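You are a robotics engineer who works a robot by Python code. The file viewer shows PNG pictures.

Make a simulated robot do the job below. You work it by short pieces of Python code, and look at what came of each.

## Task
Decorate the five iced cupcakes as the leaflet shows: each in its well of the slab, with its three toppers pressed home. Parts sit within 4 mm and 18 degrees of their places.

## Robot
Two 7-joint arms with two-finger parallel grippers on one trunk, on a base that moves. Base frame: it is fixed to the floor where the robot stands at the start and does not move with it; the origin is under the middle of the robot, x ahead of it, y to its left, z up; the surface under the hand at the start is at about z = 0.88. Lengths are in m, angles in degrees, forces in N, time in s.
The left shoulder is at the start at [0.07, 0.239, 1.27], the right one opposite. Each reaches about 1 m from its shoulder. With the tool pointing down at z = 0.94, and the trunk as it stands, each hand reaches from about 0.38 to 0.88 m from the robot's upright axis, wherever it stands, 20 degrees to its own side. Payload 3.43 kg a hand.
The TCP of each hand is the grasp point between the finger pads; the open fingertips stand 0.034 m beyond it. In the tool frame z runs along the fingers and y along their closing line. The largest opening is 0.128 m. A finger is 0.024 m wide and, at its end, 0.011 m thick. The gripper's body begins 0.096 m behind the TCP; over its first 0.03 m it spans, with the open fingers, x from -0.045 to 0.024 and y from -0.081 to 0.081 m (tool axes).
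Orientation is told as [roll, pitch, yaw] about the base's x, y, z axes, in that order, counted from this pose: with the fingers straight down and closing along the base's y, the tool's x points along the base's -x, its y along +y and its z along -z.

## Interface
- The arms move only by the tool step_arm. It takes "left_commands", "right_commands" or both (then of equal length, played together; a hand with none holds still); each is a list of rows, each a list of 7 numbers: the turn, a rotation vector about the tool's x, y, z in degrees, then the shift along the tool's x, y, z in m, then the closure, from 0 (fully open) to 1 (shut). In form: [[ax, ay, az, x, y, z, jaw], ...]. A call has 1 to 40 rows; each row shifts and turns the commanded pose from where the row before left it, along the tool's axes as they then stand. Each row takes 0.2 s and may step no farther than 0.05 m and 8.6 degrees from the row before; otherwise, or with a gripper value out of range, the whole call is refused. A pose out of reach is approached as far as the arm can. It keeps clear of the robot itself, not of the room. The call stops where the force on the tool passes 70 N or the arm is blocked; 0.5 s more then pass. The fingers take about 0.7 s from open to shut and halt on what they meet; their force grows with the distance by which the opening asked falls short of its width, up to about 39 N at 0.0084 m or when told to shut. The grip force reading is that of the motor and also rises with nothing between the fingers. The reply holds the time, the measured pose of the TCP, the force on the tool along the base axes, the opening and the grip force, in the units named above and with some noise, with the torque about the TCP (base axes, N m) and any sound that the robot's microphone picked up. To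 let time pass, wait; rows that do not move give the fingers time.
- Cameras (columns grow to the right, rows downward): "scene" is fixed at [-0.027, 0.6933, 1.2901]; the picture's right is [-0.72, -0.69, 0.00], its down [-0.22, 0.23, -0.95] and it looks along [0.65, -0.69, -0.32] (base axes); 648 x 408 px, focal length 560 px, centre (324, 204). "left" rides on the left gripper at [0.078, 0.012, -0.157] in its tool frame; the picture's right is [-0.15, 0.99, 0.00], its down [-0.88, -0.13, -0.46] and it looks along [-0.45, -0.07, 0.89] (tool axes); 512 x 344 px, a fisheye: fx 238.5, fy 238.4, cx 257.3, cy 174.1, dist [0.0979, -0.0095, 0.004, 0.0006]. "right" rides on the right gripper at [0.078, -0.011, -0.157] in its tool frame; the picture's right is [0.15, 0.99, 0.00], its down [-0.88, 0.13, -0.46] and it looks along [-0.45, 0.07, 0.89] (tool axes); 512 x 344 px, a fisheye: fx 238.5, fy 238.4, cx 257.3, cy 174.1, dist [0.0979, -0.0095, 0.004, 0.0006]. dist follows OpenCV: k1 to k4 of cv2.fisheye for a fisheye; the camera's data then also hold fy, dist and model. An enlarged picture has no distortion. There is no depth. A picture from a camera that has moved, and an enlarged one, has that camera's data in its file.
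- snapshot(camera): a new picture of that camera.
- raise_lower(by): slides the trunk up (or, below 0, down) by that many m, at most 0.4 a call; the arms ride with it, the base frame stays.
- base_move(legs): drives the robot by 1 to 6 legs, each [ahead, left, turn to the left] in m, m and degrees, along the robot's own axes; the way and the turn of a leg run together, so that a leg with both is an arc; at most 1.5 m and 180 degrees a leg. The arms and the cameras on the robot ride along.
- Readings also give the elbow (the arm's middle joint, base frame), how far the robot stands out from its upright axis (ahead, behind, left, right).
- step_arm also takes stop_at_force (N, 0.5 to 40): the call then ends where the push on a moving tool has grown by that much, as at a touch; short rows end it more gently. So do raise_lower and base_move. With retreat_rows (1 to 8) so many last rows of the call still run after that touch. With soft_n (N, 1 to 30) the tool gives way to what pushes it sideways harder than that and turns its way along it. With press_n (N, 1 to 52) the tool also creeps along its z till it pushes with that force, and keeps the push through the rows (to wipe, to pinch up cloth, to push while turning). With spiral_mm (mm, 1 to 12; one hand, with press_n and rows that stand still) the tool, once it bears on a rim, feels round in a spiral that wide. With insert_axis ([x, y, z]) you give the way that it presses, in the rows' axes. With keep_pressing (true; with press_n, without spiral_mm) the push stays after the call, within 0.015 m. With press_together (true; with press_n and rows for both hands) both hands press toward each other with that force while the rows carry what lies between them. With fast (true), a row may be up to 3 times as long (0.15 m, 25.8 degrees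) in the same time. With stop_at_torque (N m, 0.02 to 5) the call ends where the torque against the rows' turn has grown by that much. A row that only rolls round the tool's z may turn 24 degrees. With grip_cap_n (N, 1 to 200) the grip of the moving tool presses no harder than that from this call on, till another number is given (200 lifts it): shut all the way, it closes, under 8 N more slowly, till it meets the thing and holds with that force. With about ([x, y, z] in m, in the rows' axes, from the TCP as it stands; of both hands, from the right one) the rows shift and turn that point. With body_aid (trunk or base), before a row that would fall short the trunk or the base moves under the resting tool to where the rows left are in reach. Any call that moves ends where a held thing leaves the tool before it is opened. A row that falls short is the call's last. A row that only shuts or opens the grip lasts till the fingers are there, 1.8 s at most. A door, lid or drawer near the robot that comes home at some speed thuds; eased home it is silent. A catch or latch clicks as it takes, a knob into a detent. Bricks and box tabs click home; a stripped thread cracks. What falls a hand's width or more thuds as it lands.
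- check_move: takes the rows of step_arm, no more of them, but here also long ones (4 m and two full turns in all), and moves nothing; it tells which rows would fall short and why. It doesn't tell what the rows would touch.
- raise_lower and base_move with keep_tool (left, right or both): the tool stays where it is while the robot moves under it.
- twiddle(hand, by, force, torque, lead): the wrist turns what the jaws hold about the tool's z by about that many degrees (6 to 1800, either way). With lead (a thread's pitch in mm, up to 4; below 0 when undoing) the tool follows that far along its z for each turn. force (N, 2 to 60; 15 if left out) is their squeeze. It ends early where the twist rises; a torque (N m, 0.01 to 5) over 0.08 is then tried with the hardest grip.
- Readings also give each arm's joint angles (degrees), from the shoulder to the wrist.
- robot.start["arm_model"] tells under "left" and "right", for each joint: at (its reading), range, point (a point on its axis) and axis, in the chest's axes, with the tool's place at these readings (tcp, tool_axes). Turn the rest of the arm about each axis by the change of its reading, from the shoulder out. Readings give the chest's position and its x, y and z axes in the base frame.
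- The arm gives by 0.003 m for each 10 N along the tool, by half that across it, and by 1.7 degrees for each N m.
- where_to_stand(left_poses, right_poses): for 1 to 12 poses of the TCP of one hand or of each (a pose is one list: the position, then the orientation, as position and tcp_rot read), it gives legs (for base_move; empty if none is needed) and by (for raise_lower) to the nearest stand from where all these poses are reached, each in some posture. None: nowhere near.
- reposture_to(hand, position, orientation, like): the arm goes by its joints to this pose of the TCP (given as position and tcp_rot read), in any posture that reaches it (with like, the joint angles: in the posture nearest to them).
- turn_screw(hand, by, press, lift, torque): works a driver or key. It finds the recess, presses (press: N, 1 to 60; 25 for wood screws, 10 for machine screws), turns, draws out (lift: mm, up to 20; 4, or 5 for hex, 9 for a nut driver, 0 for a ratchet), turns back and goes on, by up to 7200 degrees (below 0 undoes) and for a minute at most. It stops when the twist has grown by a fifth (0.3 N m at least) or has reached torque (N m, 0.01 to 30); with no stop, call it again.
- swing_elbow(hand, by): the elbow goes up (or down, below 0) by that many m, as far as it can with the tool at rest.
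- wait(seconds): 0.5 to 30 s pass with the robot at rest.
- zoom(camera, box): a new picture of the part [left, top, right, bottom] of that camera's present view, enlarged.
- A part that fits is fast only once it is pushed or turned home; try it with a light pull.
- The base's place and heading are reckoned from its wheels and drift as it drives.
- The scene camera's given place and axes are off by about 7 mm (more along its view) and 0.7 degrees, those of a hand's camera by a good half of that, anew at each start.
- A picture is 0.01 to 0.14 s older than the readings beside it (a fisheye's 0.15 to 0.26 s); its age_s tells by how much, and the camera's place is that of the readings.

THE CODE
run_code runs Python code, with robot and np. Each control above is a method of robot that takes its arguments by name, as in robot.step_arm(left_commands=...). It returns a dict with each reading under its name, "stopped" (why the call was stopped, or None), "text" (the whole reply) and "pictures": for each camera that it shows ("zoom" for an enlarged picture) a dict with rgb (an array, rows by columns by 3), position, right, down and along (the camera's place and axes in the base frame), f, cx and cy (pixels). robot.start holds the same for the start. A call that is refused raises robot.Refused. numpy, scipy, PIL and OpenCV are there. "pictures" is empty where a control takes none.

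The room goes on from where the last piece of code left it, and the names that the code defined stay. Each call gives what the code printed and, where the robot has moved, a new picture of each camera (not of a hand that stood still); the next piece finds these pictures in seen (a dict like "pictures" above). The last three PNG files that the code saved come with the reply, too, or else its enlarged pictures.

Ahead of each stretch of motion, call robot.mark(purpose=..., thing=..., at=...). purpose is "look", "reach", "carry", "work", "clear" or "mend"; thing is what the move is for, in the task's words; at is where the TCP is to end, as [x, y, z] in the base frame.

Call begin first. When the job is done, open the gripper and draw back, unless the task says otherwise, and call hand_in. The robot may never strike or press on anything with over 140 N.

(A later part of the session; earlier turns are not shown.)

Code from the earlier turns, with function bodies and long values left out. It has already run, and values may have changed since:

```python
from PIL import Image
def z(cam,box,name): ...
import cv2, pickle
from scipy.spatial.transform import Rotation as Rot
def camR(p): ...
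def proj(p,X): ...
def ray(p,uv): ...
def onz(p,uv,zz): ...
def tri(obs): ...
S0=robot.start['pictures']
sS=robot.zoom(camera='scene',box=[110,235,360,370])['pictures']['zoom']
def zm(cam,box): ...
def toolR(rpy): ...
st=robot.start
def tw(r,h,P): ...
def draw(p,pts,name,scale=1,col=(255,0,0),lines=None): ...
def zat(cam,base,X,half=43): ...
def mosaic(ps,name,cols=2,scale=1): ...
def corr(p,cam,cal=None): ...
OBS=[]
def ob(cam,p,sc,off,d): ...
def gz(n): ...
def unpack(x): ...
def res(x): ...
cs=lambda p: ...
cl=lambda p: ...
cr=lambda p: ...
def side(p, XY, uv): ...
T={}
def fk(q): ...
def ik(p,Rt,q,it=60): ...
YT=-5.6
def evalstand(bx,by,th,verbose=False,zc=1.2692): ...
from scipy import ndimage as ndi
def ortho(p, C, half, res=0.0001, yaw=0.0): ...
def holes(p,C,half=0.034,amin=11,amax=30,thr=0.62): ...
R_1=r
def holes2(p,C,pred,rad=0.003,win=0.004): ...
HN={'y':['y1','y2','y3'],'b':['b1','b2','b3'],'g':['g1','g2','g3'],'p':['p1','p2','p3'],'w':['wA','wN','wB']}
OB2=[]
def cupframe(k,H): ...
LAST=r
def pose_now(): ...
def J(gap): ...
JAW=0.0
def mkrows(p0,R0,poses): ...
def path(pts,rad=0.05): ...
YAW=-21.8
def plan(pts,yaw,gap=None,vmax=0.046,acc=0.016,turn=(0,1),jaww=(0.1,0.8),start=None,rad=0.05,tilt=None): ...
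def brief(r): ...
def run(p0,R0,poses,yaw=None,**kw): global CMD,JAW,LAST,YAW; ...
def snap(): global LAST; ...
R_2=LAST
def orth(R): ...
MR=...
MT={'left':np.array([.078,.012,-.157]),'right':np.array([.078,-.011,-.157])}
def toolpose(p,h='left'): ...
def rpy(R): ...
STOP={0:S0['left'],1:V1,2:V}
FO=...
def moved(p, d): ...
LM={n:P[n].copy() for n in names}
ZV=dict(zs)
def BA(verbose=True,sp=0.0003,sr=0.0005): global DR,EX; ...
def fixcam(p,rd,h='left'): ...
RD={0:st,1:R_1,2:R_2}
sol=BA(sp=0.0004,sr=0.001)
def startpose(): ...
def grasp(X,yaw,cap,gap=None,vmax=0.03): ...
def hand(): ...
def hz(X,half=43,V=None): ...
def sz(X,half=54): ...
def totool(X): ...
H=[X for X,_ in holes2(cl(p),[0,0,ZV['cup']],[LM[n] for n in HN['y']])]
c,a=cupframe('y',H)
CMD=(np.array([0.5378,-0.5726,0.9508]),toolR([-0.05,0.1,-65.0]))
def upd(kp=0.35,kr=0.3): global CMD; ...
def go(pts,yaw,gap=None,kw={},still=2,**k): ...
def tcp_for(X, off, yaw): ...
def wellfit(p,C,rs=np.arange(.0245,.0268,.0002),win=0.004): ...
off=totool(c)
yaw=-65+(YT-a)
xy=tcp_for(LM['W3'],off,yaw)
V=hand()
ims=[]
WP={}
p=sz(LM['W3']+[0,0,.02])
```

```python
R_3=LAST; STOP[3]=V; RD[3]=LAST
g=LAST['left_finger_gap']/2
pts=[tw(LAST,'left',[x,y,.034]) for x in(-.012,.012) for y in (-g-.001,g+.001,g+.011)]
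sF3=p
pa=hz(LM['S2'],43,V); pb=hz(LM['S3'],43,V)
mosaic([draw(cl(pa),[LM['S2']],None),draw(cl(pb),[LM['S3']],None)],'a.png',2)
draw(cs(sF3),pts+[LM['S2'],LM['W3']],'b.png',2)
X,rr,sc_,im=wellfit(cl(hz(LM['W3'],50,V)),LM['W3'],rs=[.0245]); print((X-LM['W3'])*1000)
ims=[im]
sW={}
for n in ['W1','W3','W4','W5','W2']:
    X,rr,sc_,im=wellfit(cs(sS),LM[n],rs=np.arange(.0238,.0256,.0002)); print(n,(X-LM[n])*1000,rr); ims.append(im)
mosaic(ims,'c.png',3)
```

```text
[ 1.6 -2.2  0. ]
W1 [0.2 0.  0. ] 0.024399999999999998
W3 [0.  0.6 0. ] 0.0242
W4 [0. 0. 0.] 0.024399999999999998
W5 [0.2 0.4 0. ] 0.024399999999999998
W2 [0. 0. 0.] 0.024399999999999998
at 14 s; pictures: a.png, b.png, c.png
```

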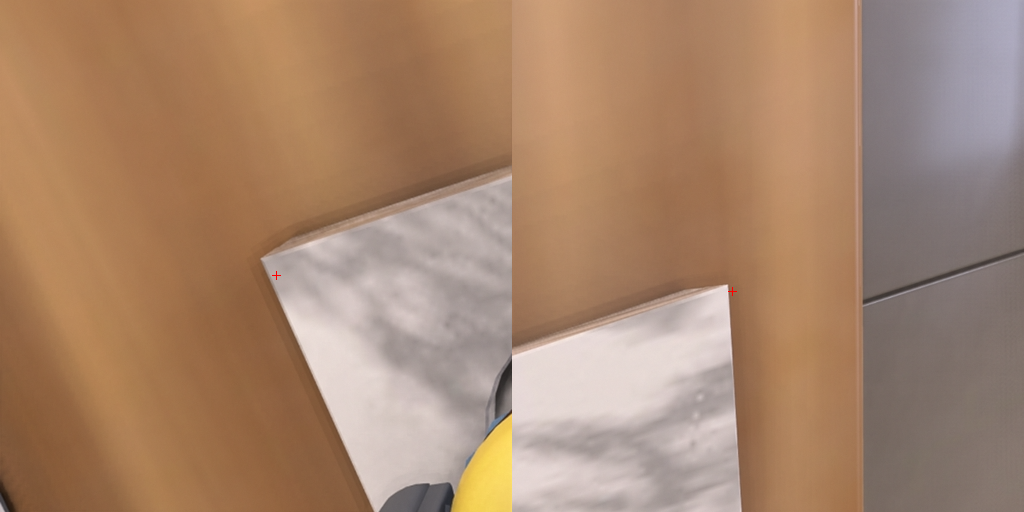

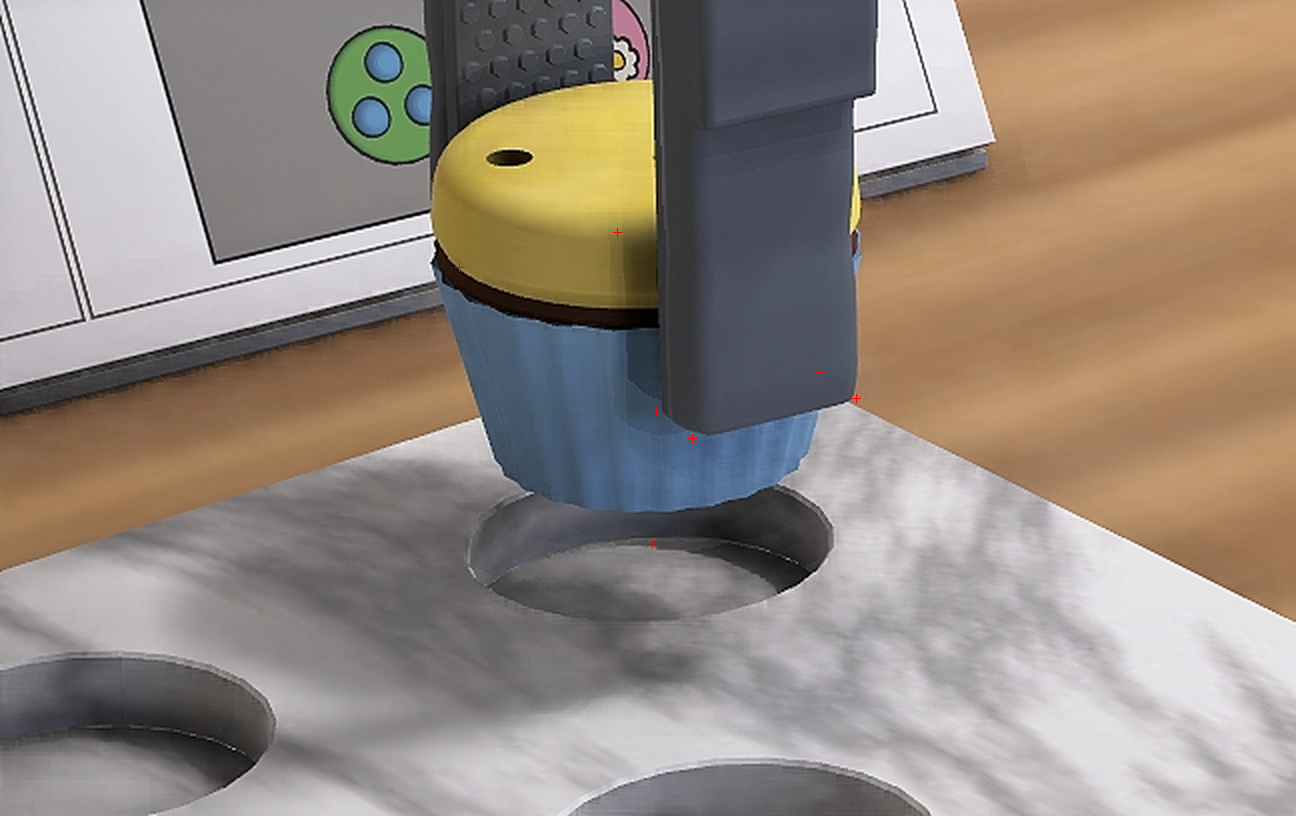

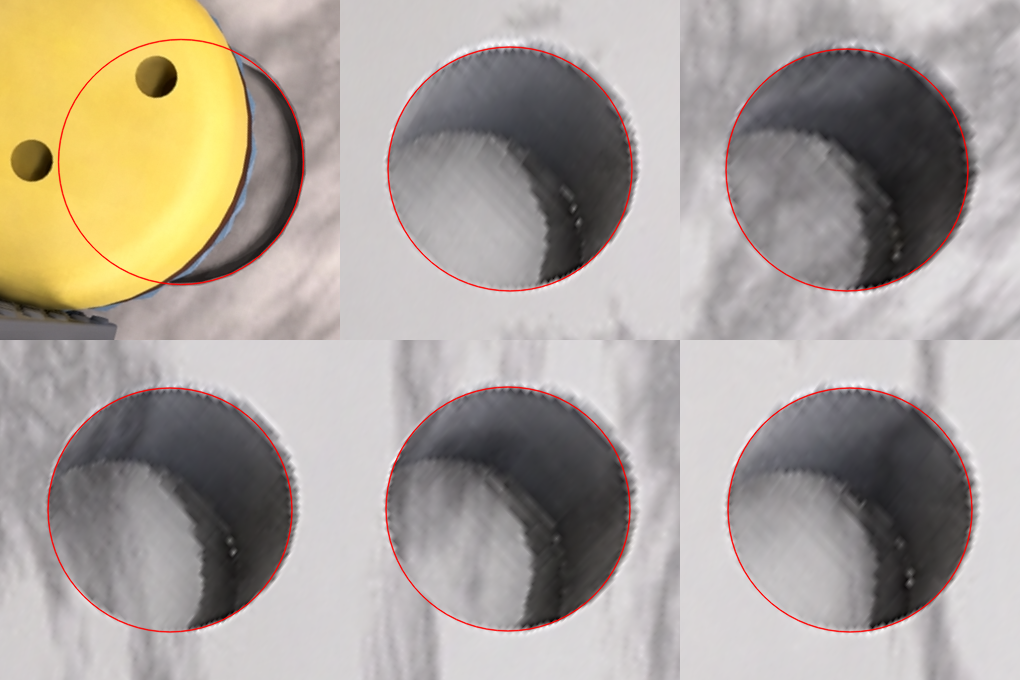

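```python
OBS=[(n,c_,p_,proj(cs(p_),LM[n]+[.0006,-.0003,0]) if (c_=='scene' and n[0]=='W') else uv) for n,c_,p_,uv in OBS]
for n in ('W2','W5'):
    p_,X=WP[n]; OB2.append((n,p_,proj(cl(p_),X+[.0002,.0002,0]*np.array([n=='W2',1,0])),3))
OB2+=[('S2',pa,np.array([261.,258.5]),3),('S3',pb,np.array([216.,285.]),3)]
FO+=[('scene',sF3,(663/2,410/2),3,-1,1,.0559)]
sol=BA(sp=0.0006,sr=0.001)
print(sol.fun[2*len(OBS):2*len(OBS)+2*len(OB2)].round(1)[-8:]); print(sol.fun[2*len(OBS)+2*len(OB2):][:2*len(FO)].round(1))
for n in ['W1','W2','W3','W4','W5']: print(n,LM[n])
for n,p_,uv,s_ in OB2[-4:]: print(n,(onz(cl(p_),uv,ZV['slab'])-LM[n])*1000)
p=hz(tw(LAST,'left',[0,0,.009]),50)
pred=[tw(LAST,'left',(LM[n]-cupframe('y',[LM[m] for m in HN['y']])[0])@toolR([0,0,-65])+off) for n in HN['y']]
zt=LAST['left_position'][2]-0.0088
H=[X for X,_ in holes2(cl(p),[0,0,zt],pred)]; c,a=cupframe('y',H); print(c,a,totool(c)*1000, CMD[0])
```

```text
{'scene': (array([ 5.6624,  1.3491, 11.8933]), array([-0.356 ,  0.8875,  0.0303])), 'left': (array([ 3.9321, -2.1224,  3.2163]), array([-0.1241,  0.1196,  0.1357])), 'right': (array([ 1.3558, -1.9236,  6.8185]), array([-0.1156,  0.3309, -0.3266]))} 
 {'board': np.float64(0.8973), 'cup': np.float64(0.942), 'd': np.float64(0.9135), 'e': np.float64(0.9077), 'slab': np.float64(0.8998)} drift [ 0.3345 -0.0466 -1.42  ] ex [-0.256   1.0689 -0.2163] rms 0.7844200892184107
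0 [-0.5364  0.0603 -0.1   ] [ 0.0141  0.0028 -0.0662]
1 [-0.3343 -1.3166 -0.2171] [-0.0381  0.0232  0.0013]
2 [0.2104 0.8797 0.0855] [ 0.0151 -0.0109  0.0307]
3 [-1.3358  1.5008  0.341 ] [0.0259 0.0152 0.0241]
[ 1.  -0.1  0.2 -0.2  0.2  5.9 -1.6 -0.2]
[ 0.3  0.2  0.  -0.1  0.2 -0.  -0.2 -1.   0.3 -1.2 -0.1  0.9 -0.   0.2  0.  -0.5 -0.1  0.7 -0.5  0.1 -0.3 -0.3 -0.8 -0.3 -0.4  0.8  1.3 -0.3  1.4  0.3  1.
  0.7 -2.  -1.8 -1.1 -2.3 -2.9  1.5]
W1 [0.6236 0.3085 0.8998]
W2 [0.6157 0.2187 0.8998]
W3 [0.6063 0.1291 0.8998]
W4 [0.5398 0.2717 0.8998]
W5 [0.5316 0.1819 0.8998]
W2 [ 1.5111 -1.9464  0.    ]
W5 [ 1.5544 -1.7861  0.    ]
S2 [ 0.925  -2.2815  0.    ]
S3 [ 1.3776 -1.5004  0.    ]
[0.6051 0.1302 0.9591] -5.688614124791888 [ 1.4152 -0.0196  8.7975] [0.6062 0.131  0.9673]
at 14 s; pictures: 073_zoom.png
```

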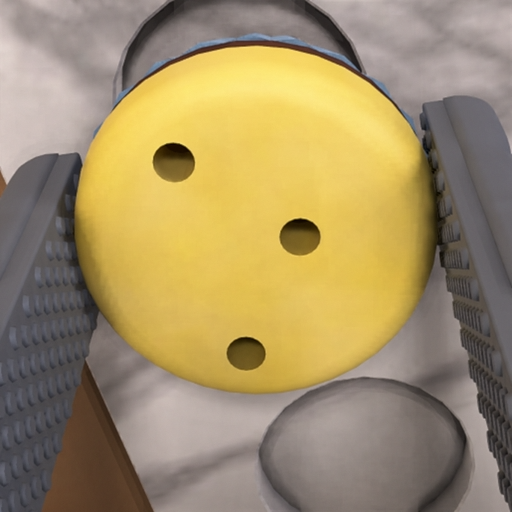

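```python
def lower(d,zfin,force,yaw=None,first=0.006,step=0.005,**kw):
    # shift by d (xy) within the first few mm of descent, then go straight down to zfin
    p0,R0=CMD or pose_now(); yaw=YAW if yaw is None else yaw; R1=toolR([0,0,yaw])
    a=p0+[d[0],d[1],-first]; n=max(1,int(np.ceil((a[2]-zfin)/step)))
    poses=[(a,R1,JAW)]+[(np.r_[a[:2],z_],R1,JAW) for z_ in np.linspace(a[2],zfin,n+1)[1:]]
    return run(p0,R0,poses,yaw,stop_at_force=force,**kw)
r=lower([.0030,-.0029],0.938,6)
mosaic([hz(tw(LAST,'left',[0,0,.009]),55),sz(LM['W3']+[0,0,.02])],'a.png')
```

```text
t 16.5 pos [0.6106, 0.1293, 0.9414] rot [-0.1, 0.2, 75.6] F [-0.4, -0.1, 0.6] gap 0.0559 grip 17.7 q [74.1, 98.1, -90.4, 99.2, -90.2, 73.4, -81.6] stopped stopped in row 6 (left hand): the force on the tool changed by as much as was asked; the commanded pose now lies on the row's line, as far along as the tool got
   >> left joints allow a turn about the tool's z of: [90.0, -250.0]
   >> stopped in row 6 (left hand): the force on the tool changed by as much as was asked; the commanded pose now lies on the row's line, as far along as the tool got
at 17 s; pictures: scene, left, a.png
```

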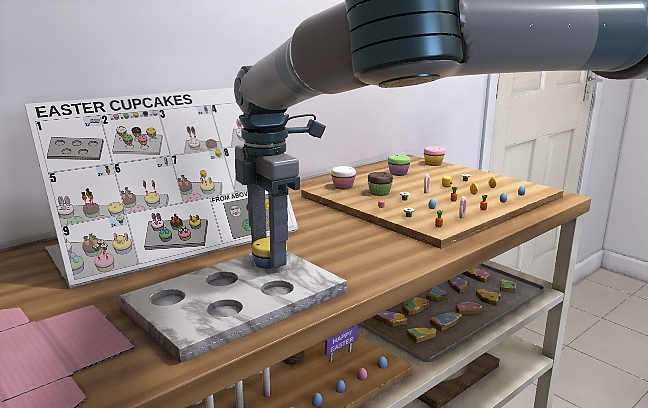

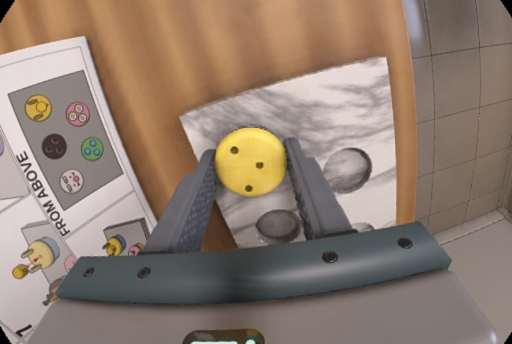

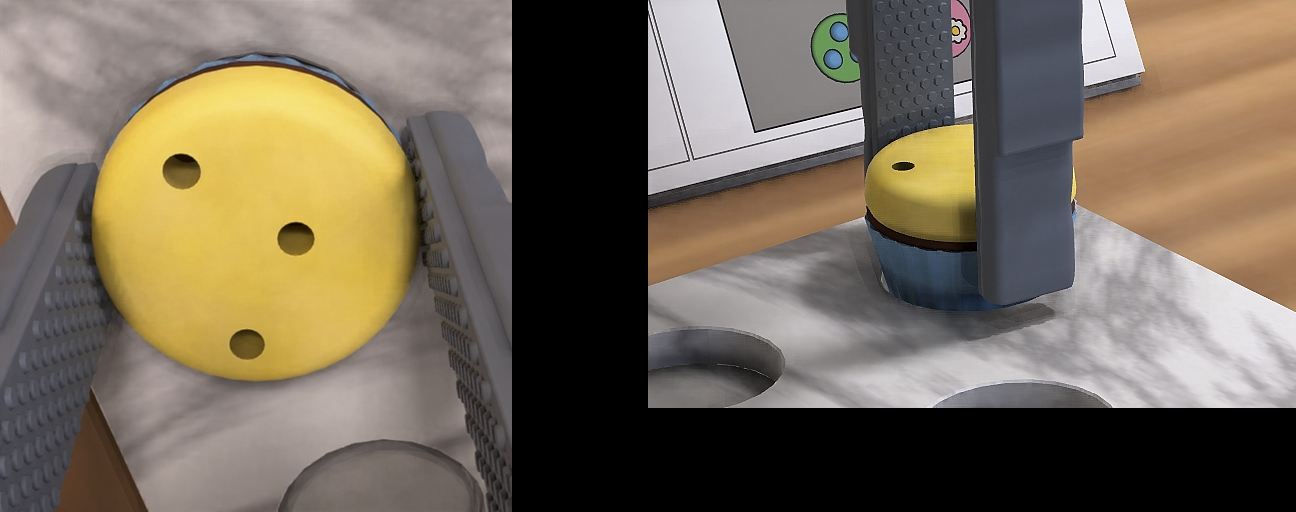

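```python
def release(gap,rise=0.0):
    p0,R0=CMD or (pose_now()[0],toolR([0,0,YAW]))
    return p0,R0,[(p0,R0,J(gap))]
def leave_and_go(gap_open,up,pts,yaw,gap,thing_from,thing_to,at,still=2,clear=0.03,**k):
    # open, rise straight by 'clear', and flow on to the next reach
    global JAW,CMD
    p0,R0=CMD or (pose_now()[0],toolR([0,0,YAW]))
    robot.mark(purpose='clear',thing=thing_from,at=[float(p0[0]),float(p0[1]),float(p0[2]+clear)])
    j=J(gap_open); n=max(2,int(np.ceil(clear/0.016)))
    poses=[(p0,R0,j)]+[(p0+[0,0,clear*f],R0,j) for f in (np.arange(1,n+1)/n)**1.3]
    run(p0,R0,poses)
    robot.mark(purpose='reach',thing=thing_to,at=[float(x) for x in at])
    return go([np.r_[p0[:2],up]]+pts,yaw,gap,still=still,**k)
cw,aw=cupframe('w',[LM[n] for n in HN['w']])
r=leave_and_go(0.068,1.03,[np.r_[cw[:2],1.04],np.r_[cw[:2],0.992]],5,0.072,'yellow cupcake','white cupcake',np.r_[cw[:2],0.951],turn=(0.08,0.92))
def cuplook(k,pred,zt,half=50,add=None):
    c0=np.mean(pred,0); p=hz(np.r_[c0[:2],zt],half)
    hs=holes2(cl(p),[0,0,zt],pred,win=0.006); H=[X for X,_ in hs]; c,a=cupframe(k,H)
    if add is not None:
        for n,X in zip(HN[k],H): OB2.append((n,p,proj(cl(p),X),add))
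    print(k,'centre',c,'ang',round(a,1),'tool',totool(c)*1000,'scores',[round(s_,2) for _,s_ in hs],'sides',[round(np.linalg.norm(H[i]-H[i-1])*1000,1) for i in range(3)])
    return c,a,H,p
def newstop():
    i=max(STOP)+1; STOP[i]=hand(); RD[i]=LAST; return i
sid=newstop()
c,a,H,p=cuplook('w',[LM[n] for n in HN['w']],ZV['cup'],add=sid); print((c-cw)*1000)
c2,a2,H2,p2=cuplook('b',[LM[n] for n in HN['b']],ZV['cup'],add=sid); print((c2-cupframe('b',[LM[n] for n in HN['b']])[0])*1000)
mosaic([p,p2],'a.png')
```

```text
t 17.8 pos [0.6087, 0.1277, 0.9686] rot [-0.1, 0.2, 75.6] F [0.3, -0.8, 0.5] gap 0.0678 grip 0.1 q [75.0, 99.1, -87.1, 100.4, -89.7, 77.6, -81.3] stopped None
   >> left joints allow a turn about the tool's z of: [90.0, -250.0]
t 21.9 pos [0.7972, -0.2743, 0.9931] rot [0.0, -0.1, 5.2] F [-0.1, -0.2, 0.0] gap 0.0709 grip 0.0 q [80.9, 47.2, -79.8, 78.4, -96.9, 91.9, -122.4] stopped None
   >> left joints allow a turn about the tool's z of: [50.0, -290.0]
   miss mm [-0.057  -0.6765  1.1   ] rows 16
w centre [ 0.7992 -0.2718  0.942 ] ang -90.7 tool [-2.1612  2.3071 51.0773] scores [0.77, 0.71, 0.82] sides [np.float64(22.0), np.float64(26.3), np.float64(26.4)]
[1.975 1.825 0.   ]
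b centre [ 0.7084 -0.2926  0.942 ] ang 24.1 tool [ 90.2255 -10.136   50.9161] scores [1.84, 1.77, 1.61] sides [np.float64(23.9), np.float64(23.9), np.float64(23.8)]
[2.0167 1.9167 0.    ]
at 22 s; pictures: scene, left, a.png
```

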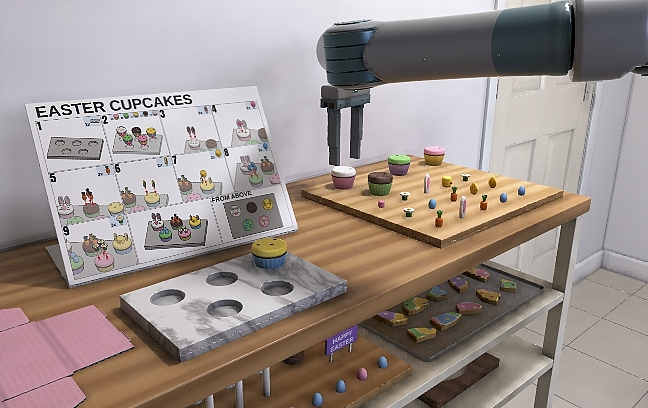

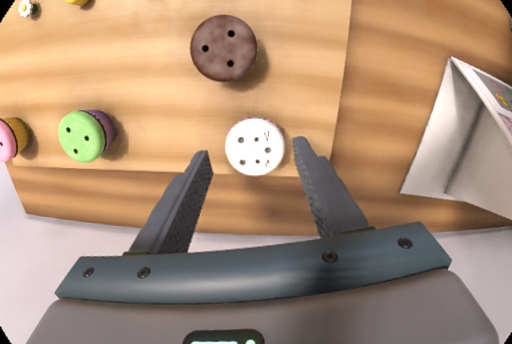

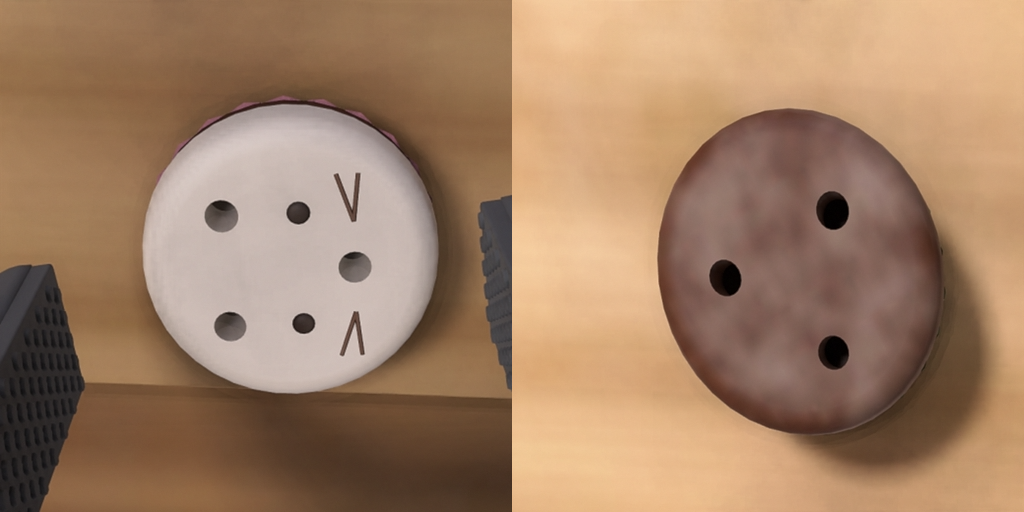

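```python
def grasp(d,zfin,yaw,cap,gap=None,vmax=0.03):
    p0=CMD[0]; X=np.r_[p0[:2]+d[:2],zfin]
    p0,R0,poses=plan([np.r_[X[:2],p0[2]-0.3*(p0[2]-zfin)],X],yaw,gap,vmax=vmax,acc=0.012,rad=0.005,turn=(0,0.5))
    poses+=[(poses[-1][0],poses[-1][1],1.0)]
    r=run(p0,R0,poses,yaw,grip_cap_n=cap); print('   miss mm',(np.array(r['left_position'])-X)*1000, 'right',r['right_position']); upd(); return r
pr=pose_now()[0]; print('right',LAST['right_position'],'CMD-read',(CMD[0]-pr)*1000)
d=(c-pr)[:2]; b_rel0=c2-pr
r=grasp(d,0.951,5,20)
c3,a3,H3,p3=cuplook('w',H,ZV['cup'])
c4,a4,H4,p4=cuplook('b',H2,ZV['cup'])
print('true move',(b_rel0-(c4-pose_now()[0]))*1000,'asked',d*1000,'read',(pose_now()[0]-pr)*1000)
mosaic([p3,p4],'a.png',2,0.6)
```

```text
right [0.2029, -0.9484, 1.2151] CMD-read [ 0.037   0.4397 -0.715 ]
t 23.8 pos [0.7983, -0.272, 0.9506] rot [0.1, 0.0, 5.2] F [-0.1, -0.7, -0.7] gap 0.0561 grip 19.0 q [77.5, 46.7, -80.6, 76.7, -98.5, 88.2, -123.5] stopped None
   >> left joints allow a turn about the tool's z of: [40.0, -300.0]
   miss mm [-0.969  -0.6413 -0.4   ] right [0.2029, -0.9484, 1.2152]
w centre [ 0.798  -0.2719  0.942 ] ang -90.9 tool [0.3301 0.1421 8.5737] scores [0.63, 0.52, 0.66] sides [np.float64(21.9), np.float64(26.4), np.float64(26.4)]
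b centre [ 0.7069 -0.2947  0.942 ] ang 24.0 tool [ 93.0461 -14.3546   8.5484] scores [1.89, 1.79, 1.71] sides [np.float64(23.8), np.float64(23.9), np.float64(23.8)]
true move [  2.5167   4.45   -42.5   ] asked [2.032  2.5015] read [  1.1   2.3 -42.5]
at 24 s; pictures: scene, left, a.png
```

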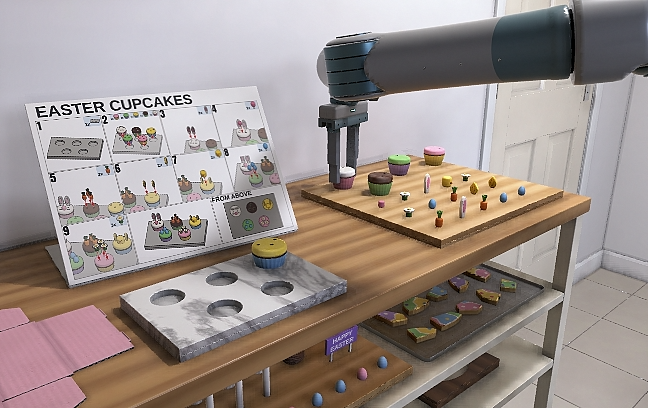

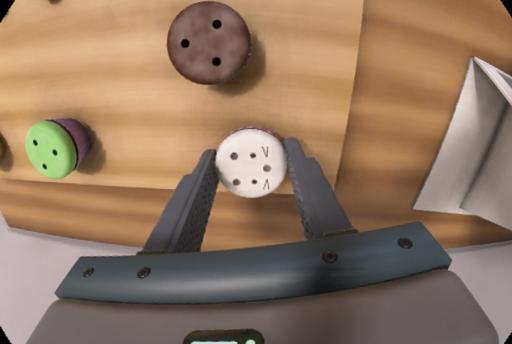

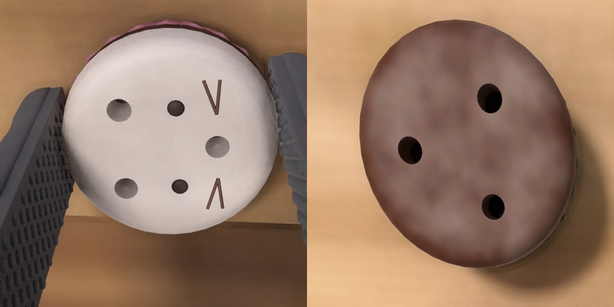

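```python
def wells(ns,V=None,win=0.005,show='a.png'):
    V=V or hand(); ims=[]; out={}
    for n in ns:
        uv=proj(cl(V),LM[n])
        if 10<uv[0]<502 and 10<uv[1]<240:
            p=hz(LM[n],50,V); X,rr,sc_,im=wellfit(cl(p),LM[n],rs=[.0245],win=win); ims.append(im); out[n]=(p,X); print(n,(X-LM[n])*1000,round(sc_,2))
    if ims: mosaic(ims,show,5)
    return out
off=totool(c3); yaw=YAW+(YT-a3); xy=tcp_for(LM['W1']+[.001,-.001,0],off,yaw); print(yaw,xy)
robot.mark(purpose='carry',thing='white cupcake',at=[float(xy[0]),float(xy[1]),0.9415])
p0=CMD[0]
# the path bends round the leaflet's near edge
r=go([np.r_[p0[:2],1.035],np.array([0.63,-0.08,1.035]),np.r_[xy,1.03],np.r_[xy,0.960]],yaw,turn=(0.08,0.92),rad=0.06)
w1=wells(['W1','W2','W4','W5'])
pr=pose_now()[0]
r=robot.wait(seconds=0.5); LAST=r; brief(r)
w2=wells(['W1','W2','W4','W5'])
for n in w1: print(n,((w2[n][1]-pose_now()[0])-(w1[n][1]-pr))*1000)
p=sz(LM['W1']+[0,0,.02]); g=LAST['left_finger_gap']/2
draw(cs(p),[tw(LAST,'left',[x,y,.034]) for x in(-.012,.012) for y in (-g-.001,g+.001,g+.011)]+[LM['W1']],'b.png',1)
```

```text
90.33663858962944 [0.6247 0.3078]
t 29.0 pos [0.6233, 0.3083, 0.9608] rot [0.0, -0.2, 90.2] F [-0.7, -0.2, 0.1] gap 0.0561 grip 19.1 q [68.8, 97.8, -85.1, 67.9, -81.3, 76.2, -98.8] stopped None
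   >> left joints allow a turn about the tool's z of: [70.0, -270.0]
   miss mm [-1.4205  0.4944  0.8   ] rows 21
W1 [ 4.8 -1.6  0. ] 2.37
W2 [ 3.4 -2.   0. ] 3.93
W4 [ 4.4 -1.6  0. ] 3.99
t 29.5 pos [0.6232, 0.3083, 0.9608] rot [0.0, -0.2, 90.2] F [0.2, 0.1, -0.5] gap 0.0561 grip 19.7 q [68.8, 97.8, -85.1, 68.0, -81.3, 76.2, -98.8] stopped None
W1 [ 4.8 -0.8  0. ] 2.21
W2 [ 3.4 -1.   0. ] 3.71
W4 [ 4.6 -0.6  0. ] 4.06
W1 [0.1 0.8 0. ]
W2 [0.1 1.  0. ]
W4 [0.3 1.  0. ]
at 29 s; pictures: scene, left, a.png, b.png
```

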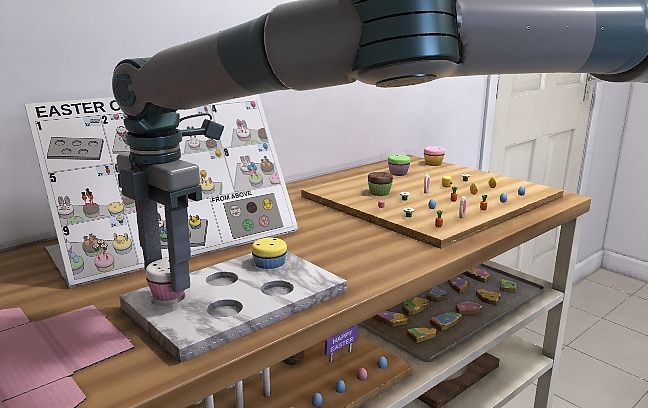

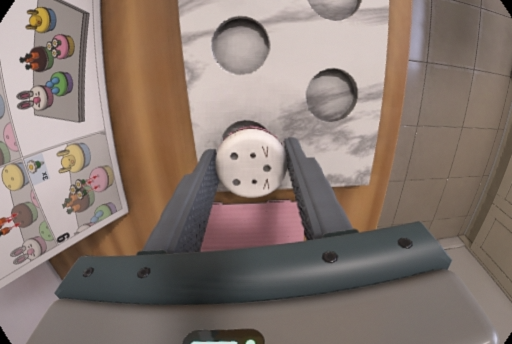

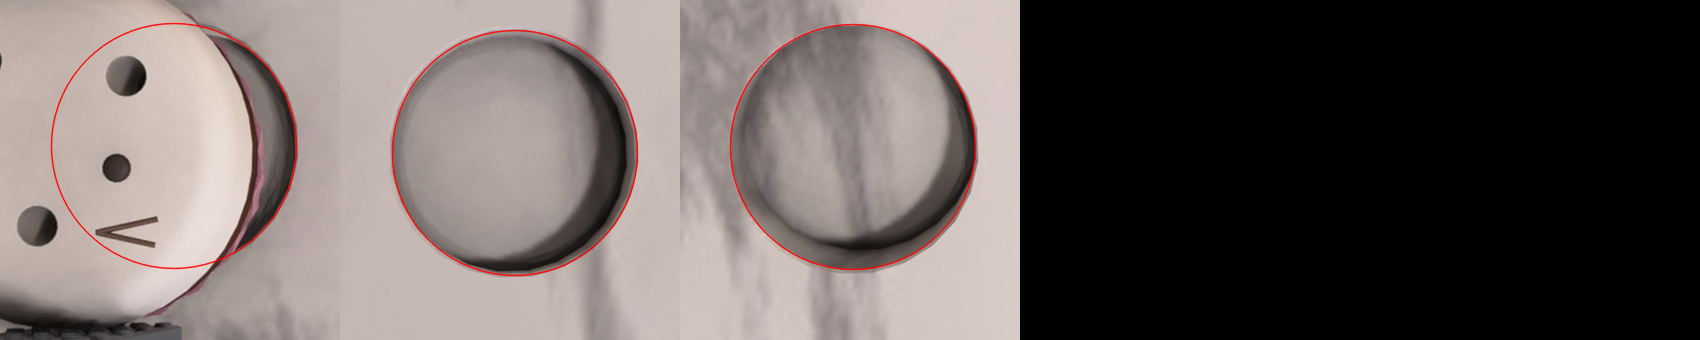

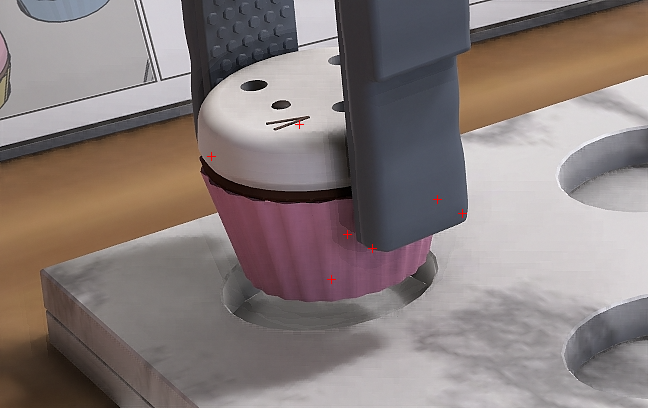

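```python
sid=newstop(); sF5=p
zt=LAST['left_position'][2]-0.0086
pred=[tw(LAST,'left',(np.array(h)-c3)@toolR([0,0,5.2])+off) for h in H3]
c5,a5,H5,p5=cuplook('w',pred,zt)
print(np.array(H5))
hs=holes2(cs(sF5),[0,0,zt],H5,win=0.006)
for (X,s_),h in zip(hs,H5): print((X-h)*1000,s_)
for n in ('W1','W2','W4'):
    X,rr,sc_,im=wellfit(cs(sF5),LM[n],rs=[.0245,.025]); print(n,X,(X-LM[n])*1000,rr,sc_)
g=LAST['left_finger_gap']/2
draw(cs(sF5),list(H5)+[tw(LAST,'left',[x,y,.034]) for x in(-.012,.012) for y in (-g-.001,g+.001,g+.011)]+[LM['W1']+[.025*np.cos(t),.025*np.sin(t),0] for t in np.arange(0,6.28,.4)],'b.png',2)
vd=(LM['W1']-cs(sF5)['position'])[:2]; vd/=np.linalg.norm(vd); print(vd)
```

```text
w centre [0.6231 0.308  0.9522] ang -5.9 tool [0.3052 0.1421 8.599 ] scores [0.92, 0.94, 1.02] sides [np.float64(22.0), np.float64(26.3), np.float64(26.4)]
[[0.6361 0.3177 0.9522]
 [0.6112 0.3093 0.9522]
 [0.6338 0.2958 0.9522]]
[-5.85  1.95  0.  ] 1.4724578857421875
[-5.95  2.05  0.  ] 0.5210423469543457
[-5.85  2.15  0.  ] 0.33433711528778076
W1 [0.6246 0.3083 0.8998] [ 1.  -0.2  0. ] 0.025 2.1122068906203157
W2 [0.6147 0.2193 0.8998] [-1.   0.6  0. ] 0.0245 1.8742411405839867
W4 [0.5396 0.2719 0.8998] [-0.2  0.2  0. ] 0.0245 1.5442409197754166
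[ 0.8664 -0.4994]
at 29 s; pictures: b.png
```

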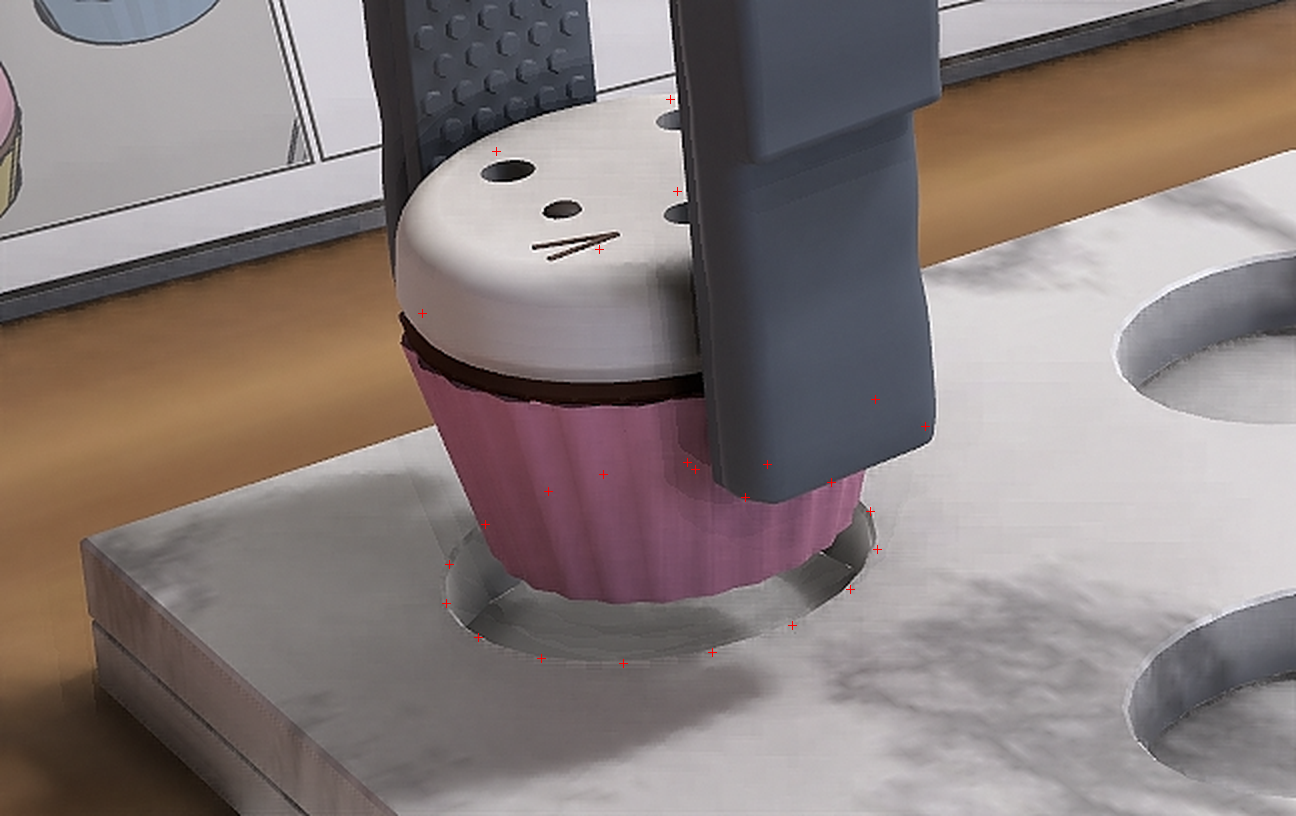

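```python
print('CMD-read',(CMD[0]-pose_now()[0])*1000); pr=pose_now()[0]
r=lower([.0045,-.0002],0.937,6,first=0.003)
print('read move',(pose_now()[0]-pr)*1000)
w3=wells(['W2','W4'])
mosaic([hz(tw(LAST,'left',[0,0,.009]),55),sz(LM['W1']+[0,0,.02])],'a.png')
```

```text
CMD-read [ 1.0233 -0.3213 -0.52  ]
t 31.4 pos [0.6278, 0.308, 0.9423] rot [0.1, -0.1, 90.3] F [-1.6, -0.1, 0.8] gap 0.0561 grip 19.0 q [67.4, 96.0, -86.4, 65.8, -79.8, 73.9, -99.5] stopped stopped in row 6 (left hand): the force on the tool changed by as much as was asked; the commanded pose now lies on the row's line, as far along as the tool got
   >> left joints allow a turn about the tool's z of: [70.0, -270.0]
   >> stopped in row 6 (left hand): the force on the tool changed by as much as was asked; the commanded pose now lies on the row's line, as far along as the tool got
read move [  4.6  -0.3 -18.5]
W2 [ 1.6 -1.   0. ] 3.69
W4 [ 2.6 -0.6  0. ] 4.12
at 31 s; pictures: scene, left, a.png
```

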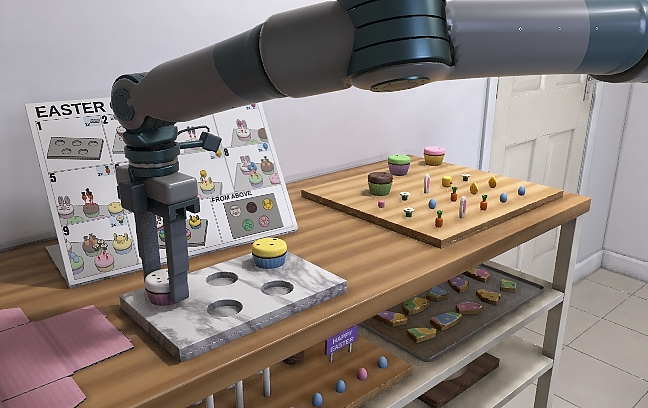

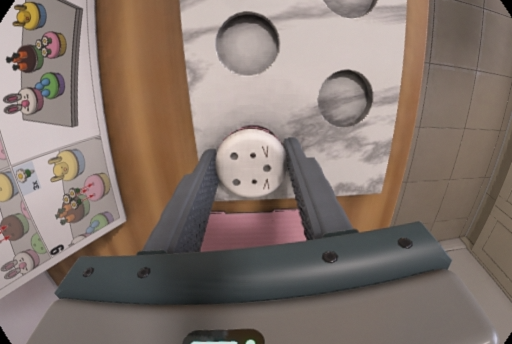

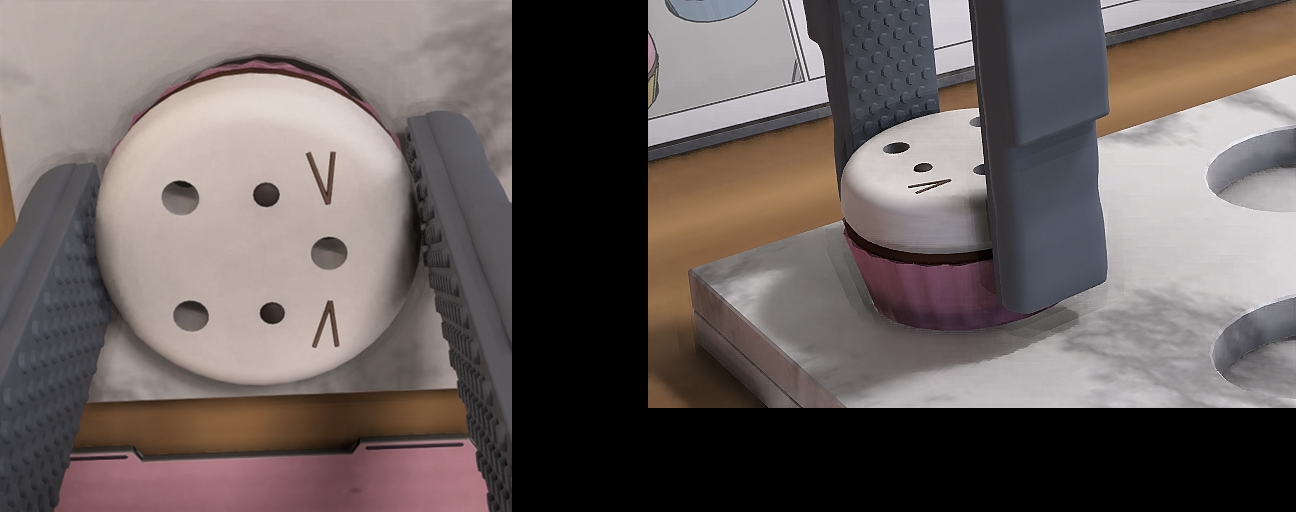

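```python
_brief=brief
def brief(r):
    print('t',r['t'],'pos',r['left_position'],'rot',r['left_tcp_rot'],'F',r['left_contact_force'],'gap',r['left_finger_gap'],'grip',r['left_grip_force'],'q',r['left_joint angles'])
    known=('t:','left_','right_','trunk','robot x','stands','chest','left joints allow')
    for l in r['text'].split('\n'):
        if not l.startswith(known) and 'pictures:' not in l: print('   >>',l)
cb,ab=cupframe('b',[LM[n] for n in HN['b']]); cb=cb+[.0007,0,0]
r=leave_and_go(0.068,1.02,[np.array([0.63,-0.08,1.025]),np.r_[cb[:2],1.03],np.r_[cb[:2],0.987]],-5,0.070,'white cupcake','brown cupcake',np.r_[cb[:2],0.951],turn=(0.08,0.92),still=3,rad=0.06)
sid=newstop()
c,a,H,p=cuplook('b',[LM[n] for n in HN['b']],ZV['cup'],add=sid); print((c-cb)*1000)
```

```text
t 32.8 pos [0.6276, 0.3075, 0.9709] rot [-0.2, 0.5, 90.3] F [0.4, 0.6, -0.5] gap 0.0683 grip 0.0 q [68.4, 97.4, -82.7, 67.0, -81.4, 77.9, -99.1]
t 37.6 pos [0.7075, -0.2945, 0.9881] rot [-0.3, -0.1, -5.1] F [-0.1, -0.3, 0.1] gap 0.0693 grip 0.1 q [76.2, 51.4, -76.0, 98.2, -98.1, 94.0, -117.8]
   miss mm [ 0.4635 -0.0197  1.1   ] rows 20
b centre [ 0.7068 -0.2931  0.942 ] ang 23.9 tool [ 0.949   1.5723 46.0643] scores [1.27, 1.3, 1.2] sides [np.float64(24.0), np.float64(24.0), np.float64(24.0)]
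[-0.2833  1.3833  0.    ]
at 38 s; pictures: scene, left, 120_zoom.png
```

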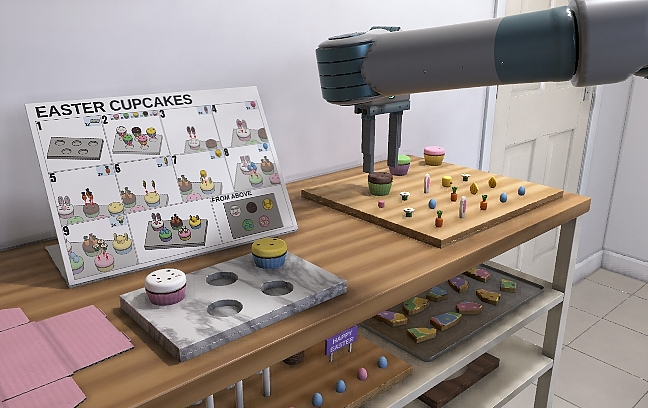

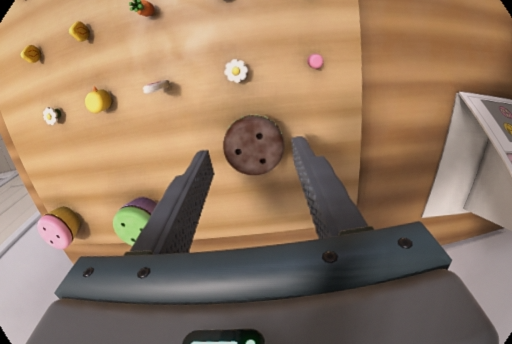

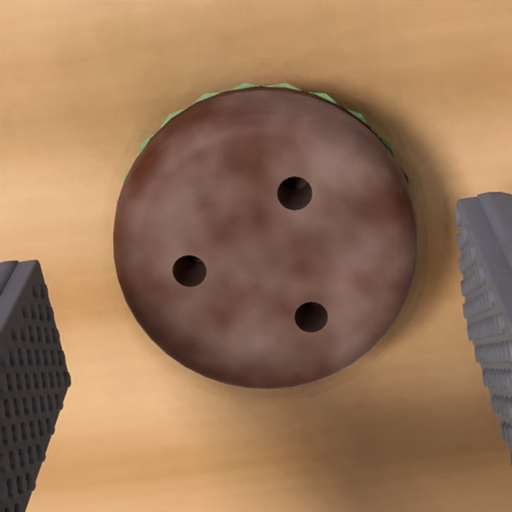

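```python
V=hand(); ims=[hz(T[n]+[0,0,.012*(n[:3]=='ear')],25,V) for n in ('ear2','d2','nose','chick','w1','c2')]
PICT={6:dict(zip(('ear2','d2','nose','chick','w1','c2'),ims))}
mosaic(ims,'c.png',3,0.8)
r=grasp((c-pose_now()[0])[:2],0.951,-5,20)
c3,a3,H3,p3=cuplook('b',H,ZV['cup'])
off=totool(c3); yaw=YAW+(YT-a3)%120; xy=tcp_for(LM['W2']+[.0025,-.001,0],off,yaw); print(yaw,xy)
robot.mark(purpose='carry',thing='brown cupcake',at=[float(xy[0]),float(xy[1]),0.942])
p0=CMD[0]
r=go([np.r_[p0[:2],1.035],np.array([0.63,-0.08,1.035]),np.r_[xy,1.03],np.r_[xy,0.960]],yaw,turn=(0.08,0.92),rad=0.05,still=3)
w1=wells(['W2','W4','W5'])
def heldcup(k,H3,c3,yaw0,off,dz):
    pred=[tw(LAST,'left',(np.array(h)-c3)@toolR([0,0,yaw0])+off) for h in H3]
    return cuplook(k,pred,LAST['left_position'][2]-dz)
c5,a5,H5,p5=heldcup('b',H3,c3,-5,off,off[2])
print(LM['W2'])
```

```text
t 39.4 pos [0.7083, -0.2935, 0.9523] rot [0.0, 0.2, -5.2] F [0.4, -0.5, 0.0] gap 0.0558 grip 17.7 q [73.3, 51.3, -77.0, 97.2, -100.3, 91.1, -118.6]
   miss mm [ 1.8481 -0.4159  1.3   ] right [0.2032, -0.9485, 1.2134]
b centre [ 0.707  -0.2933  0.942 ] ang 24.4 tool [ 1.3027  0.0319 10.2781] scores [1.21, 1.2, 1.16] sides [np.float64(24.0), np.float64(24.0), np.float64(24.0)]
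84.96335235991288 [0.6184 0.219 ]
t 44.0 pos [0.6169, 0.2198, 0.9606] rot [-0.2, 0.0, 84.9] F [0.9, 0.2, -0.8] gap 0.0558 grip 17.9 q [66.3, 99.7, -83.1, 85.5, -84.6, 73.5, -88.1]
   miss mm [-1.4829  0.7876  0.6   ] rows 19
W2 [ 1. -2.  0.] 2.44
W4 [ 1.6 -2.2  0. ] 2.93
W5 [ 1. -2.  0.] 4.54
b centre [0.6168 0.2185 0.9503] ang -5.3 tool [ 1.354  0.044 10.278] scores [1.35, 1.23, 1.22] sides [np.float64(24.0), np.float64(24.0), np.float64(23.9)]
[0.6157 0.2187 0.8998]
at 44 s; pictures: scene, left, c.png, a.png
```

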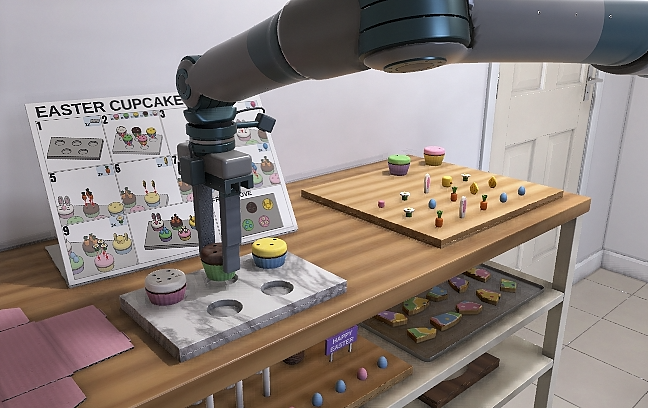

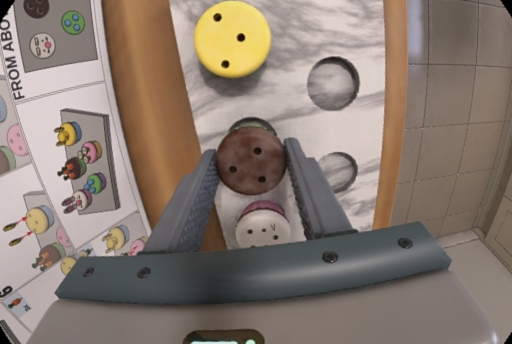

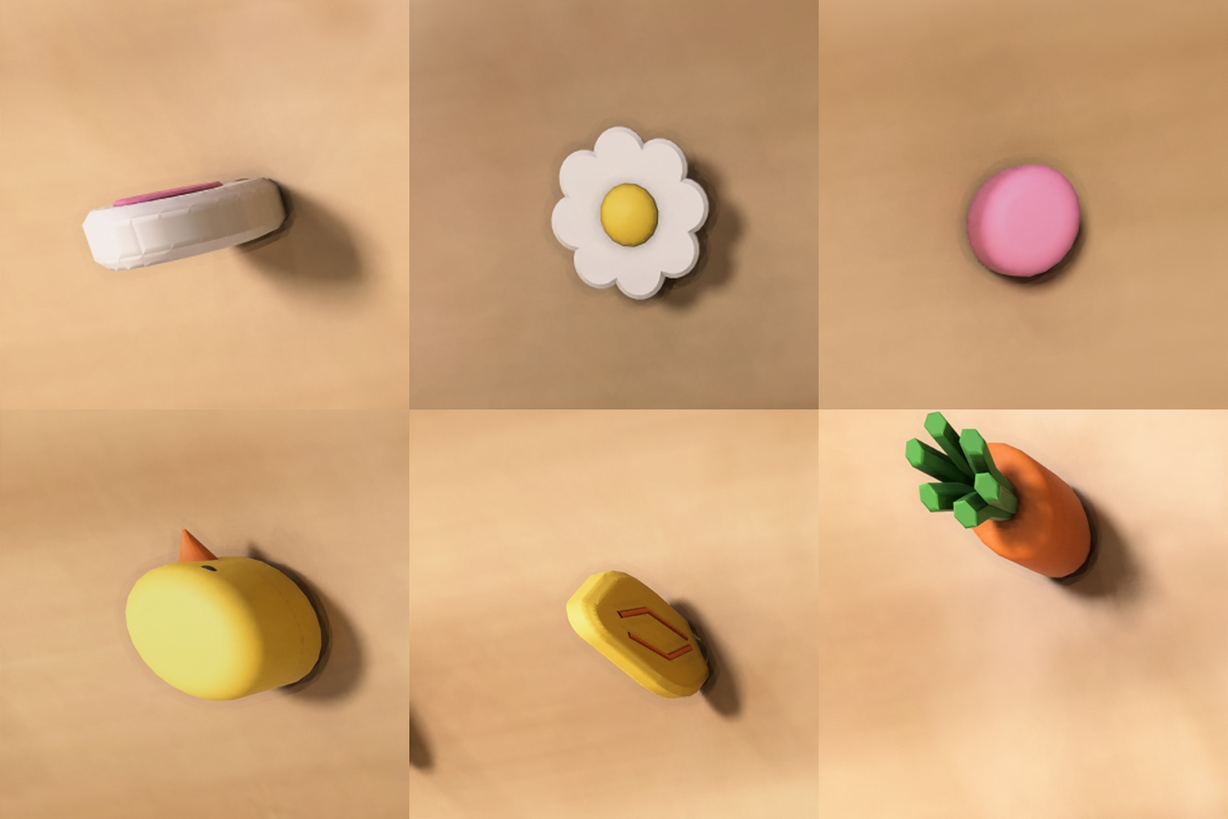

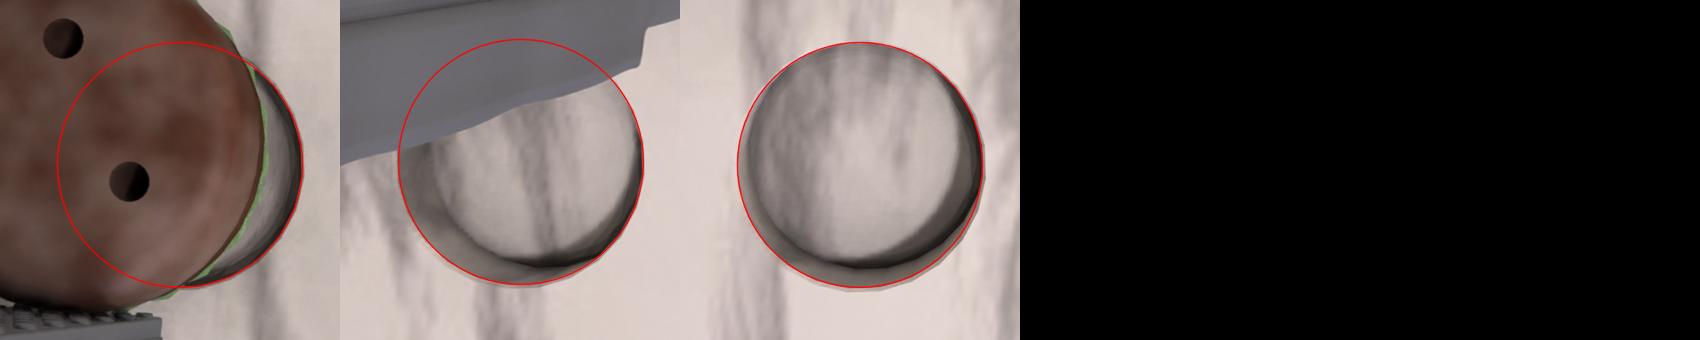

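```python
pr=pose_now()[0]
r=lower([-.0008,-.0017],0.938,6,first=0.003)
print('read move',(pose_now()[0]-pr)*1000)
w3=wells(['W5'])
mosaic([hz(tw(LAST,'left',[0,0,.009]),55),sz(LM['W2']+[0,0,.02])],'a.png',2,0.7)
```

```text
t 45.8 pos [0.6179, 0.219, 0.9434] rot [-0.4, -0.2, 85.4] F [1.2, 2.8, -1.1] gap 0.0558 grip 17.9 q [64.8, 99.3, -84.4, 85.8, -84.7, 70.6, -86.8]
   >> stopped in row 5 (left hand): the force on the tool changed by as much as was asked; the commanded pose now lies on the row's line, as far along as the tool got
read move [  1.   -0.8 -17.2]
W5 [3.2 0.  0. ] 4.36
at 46 s; pictures: scene, left, a.png
```

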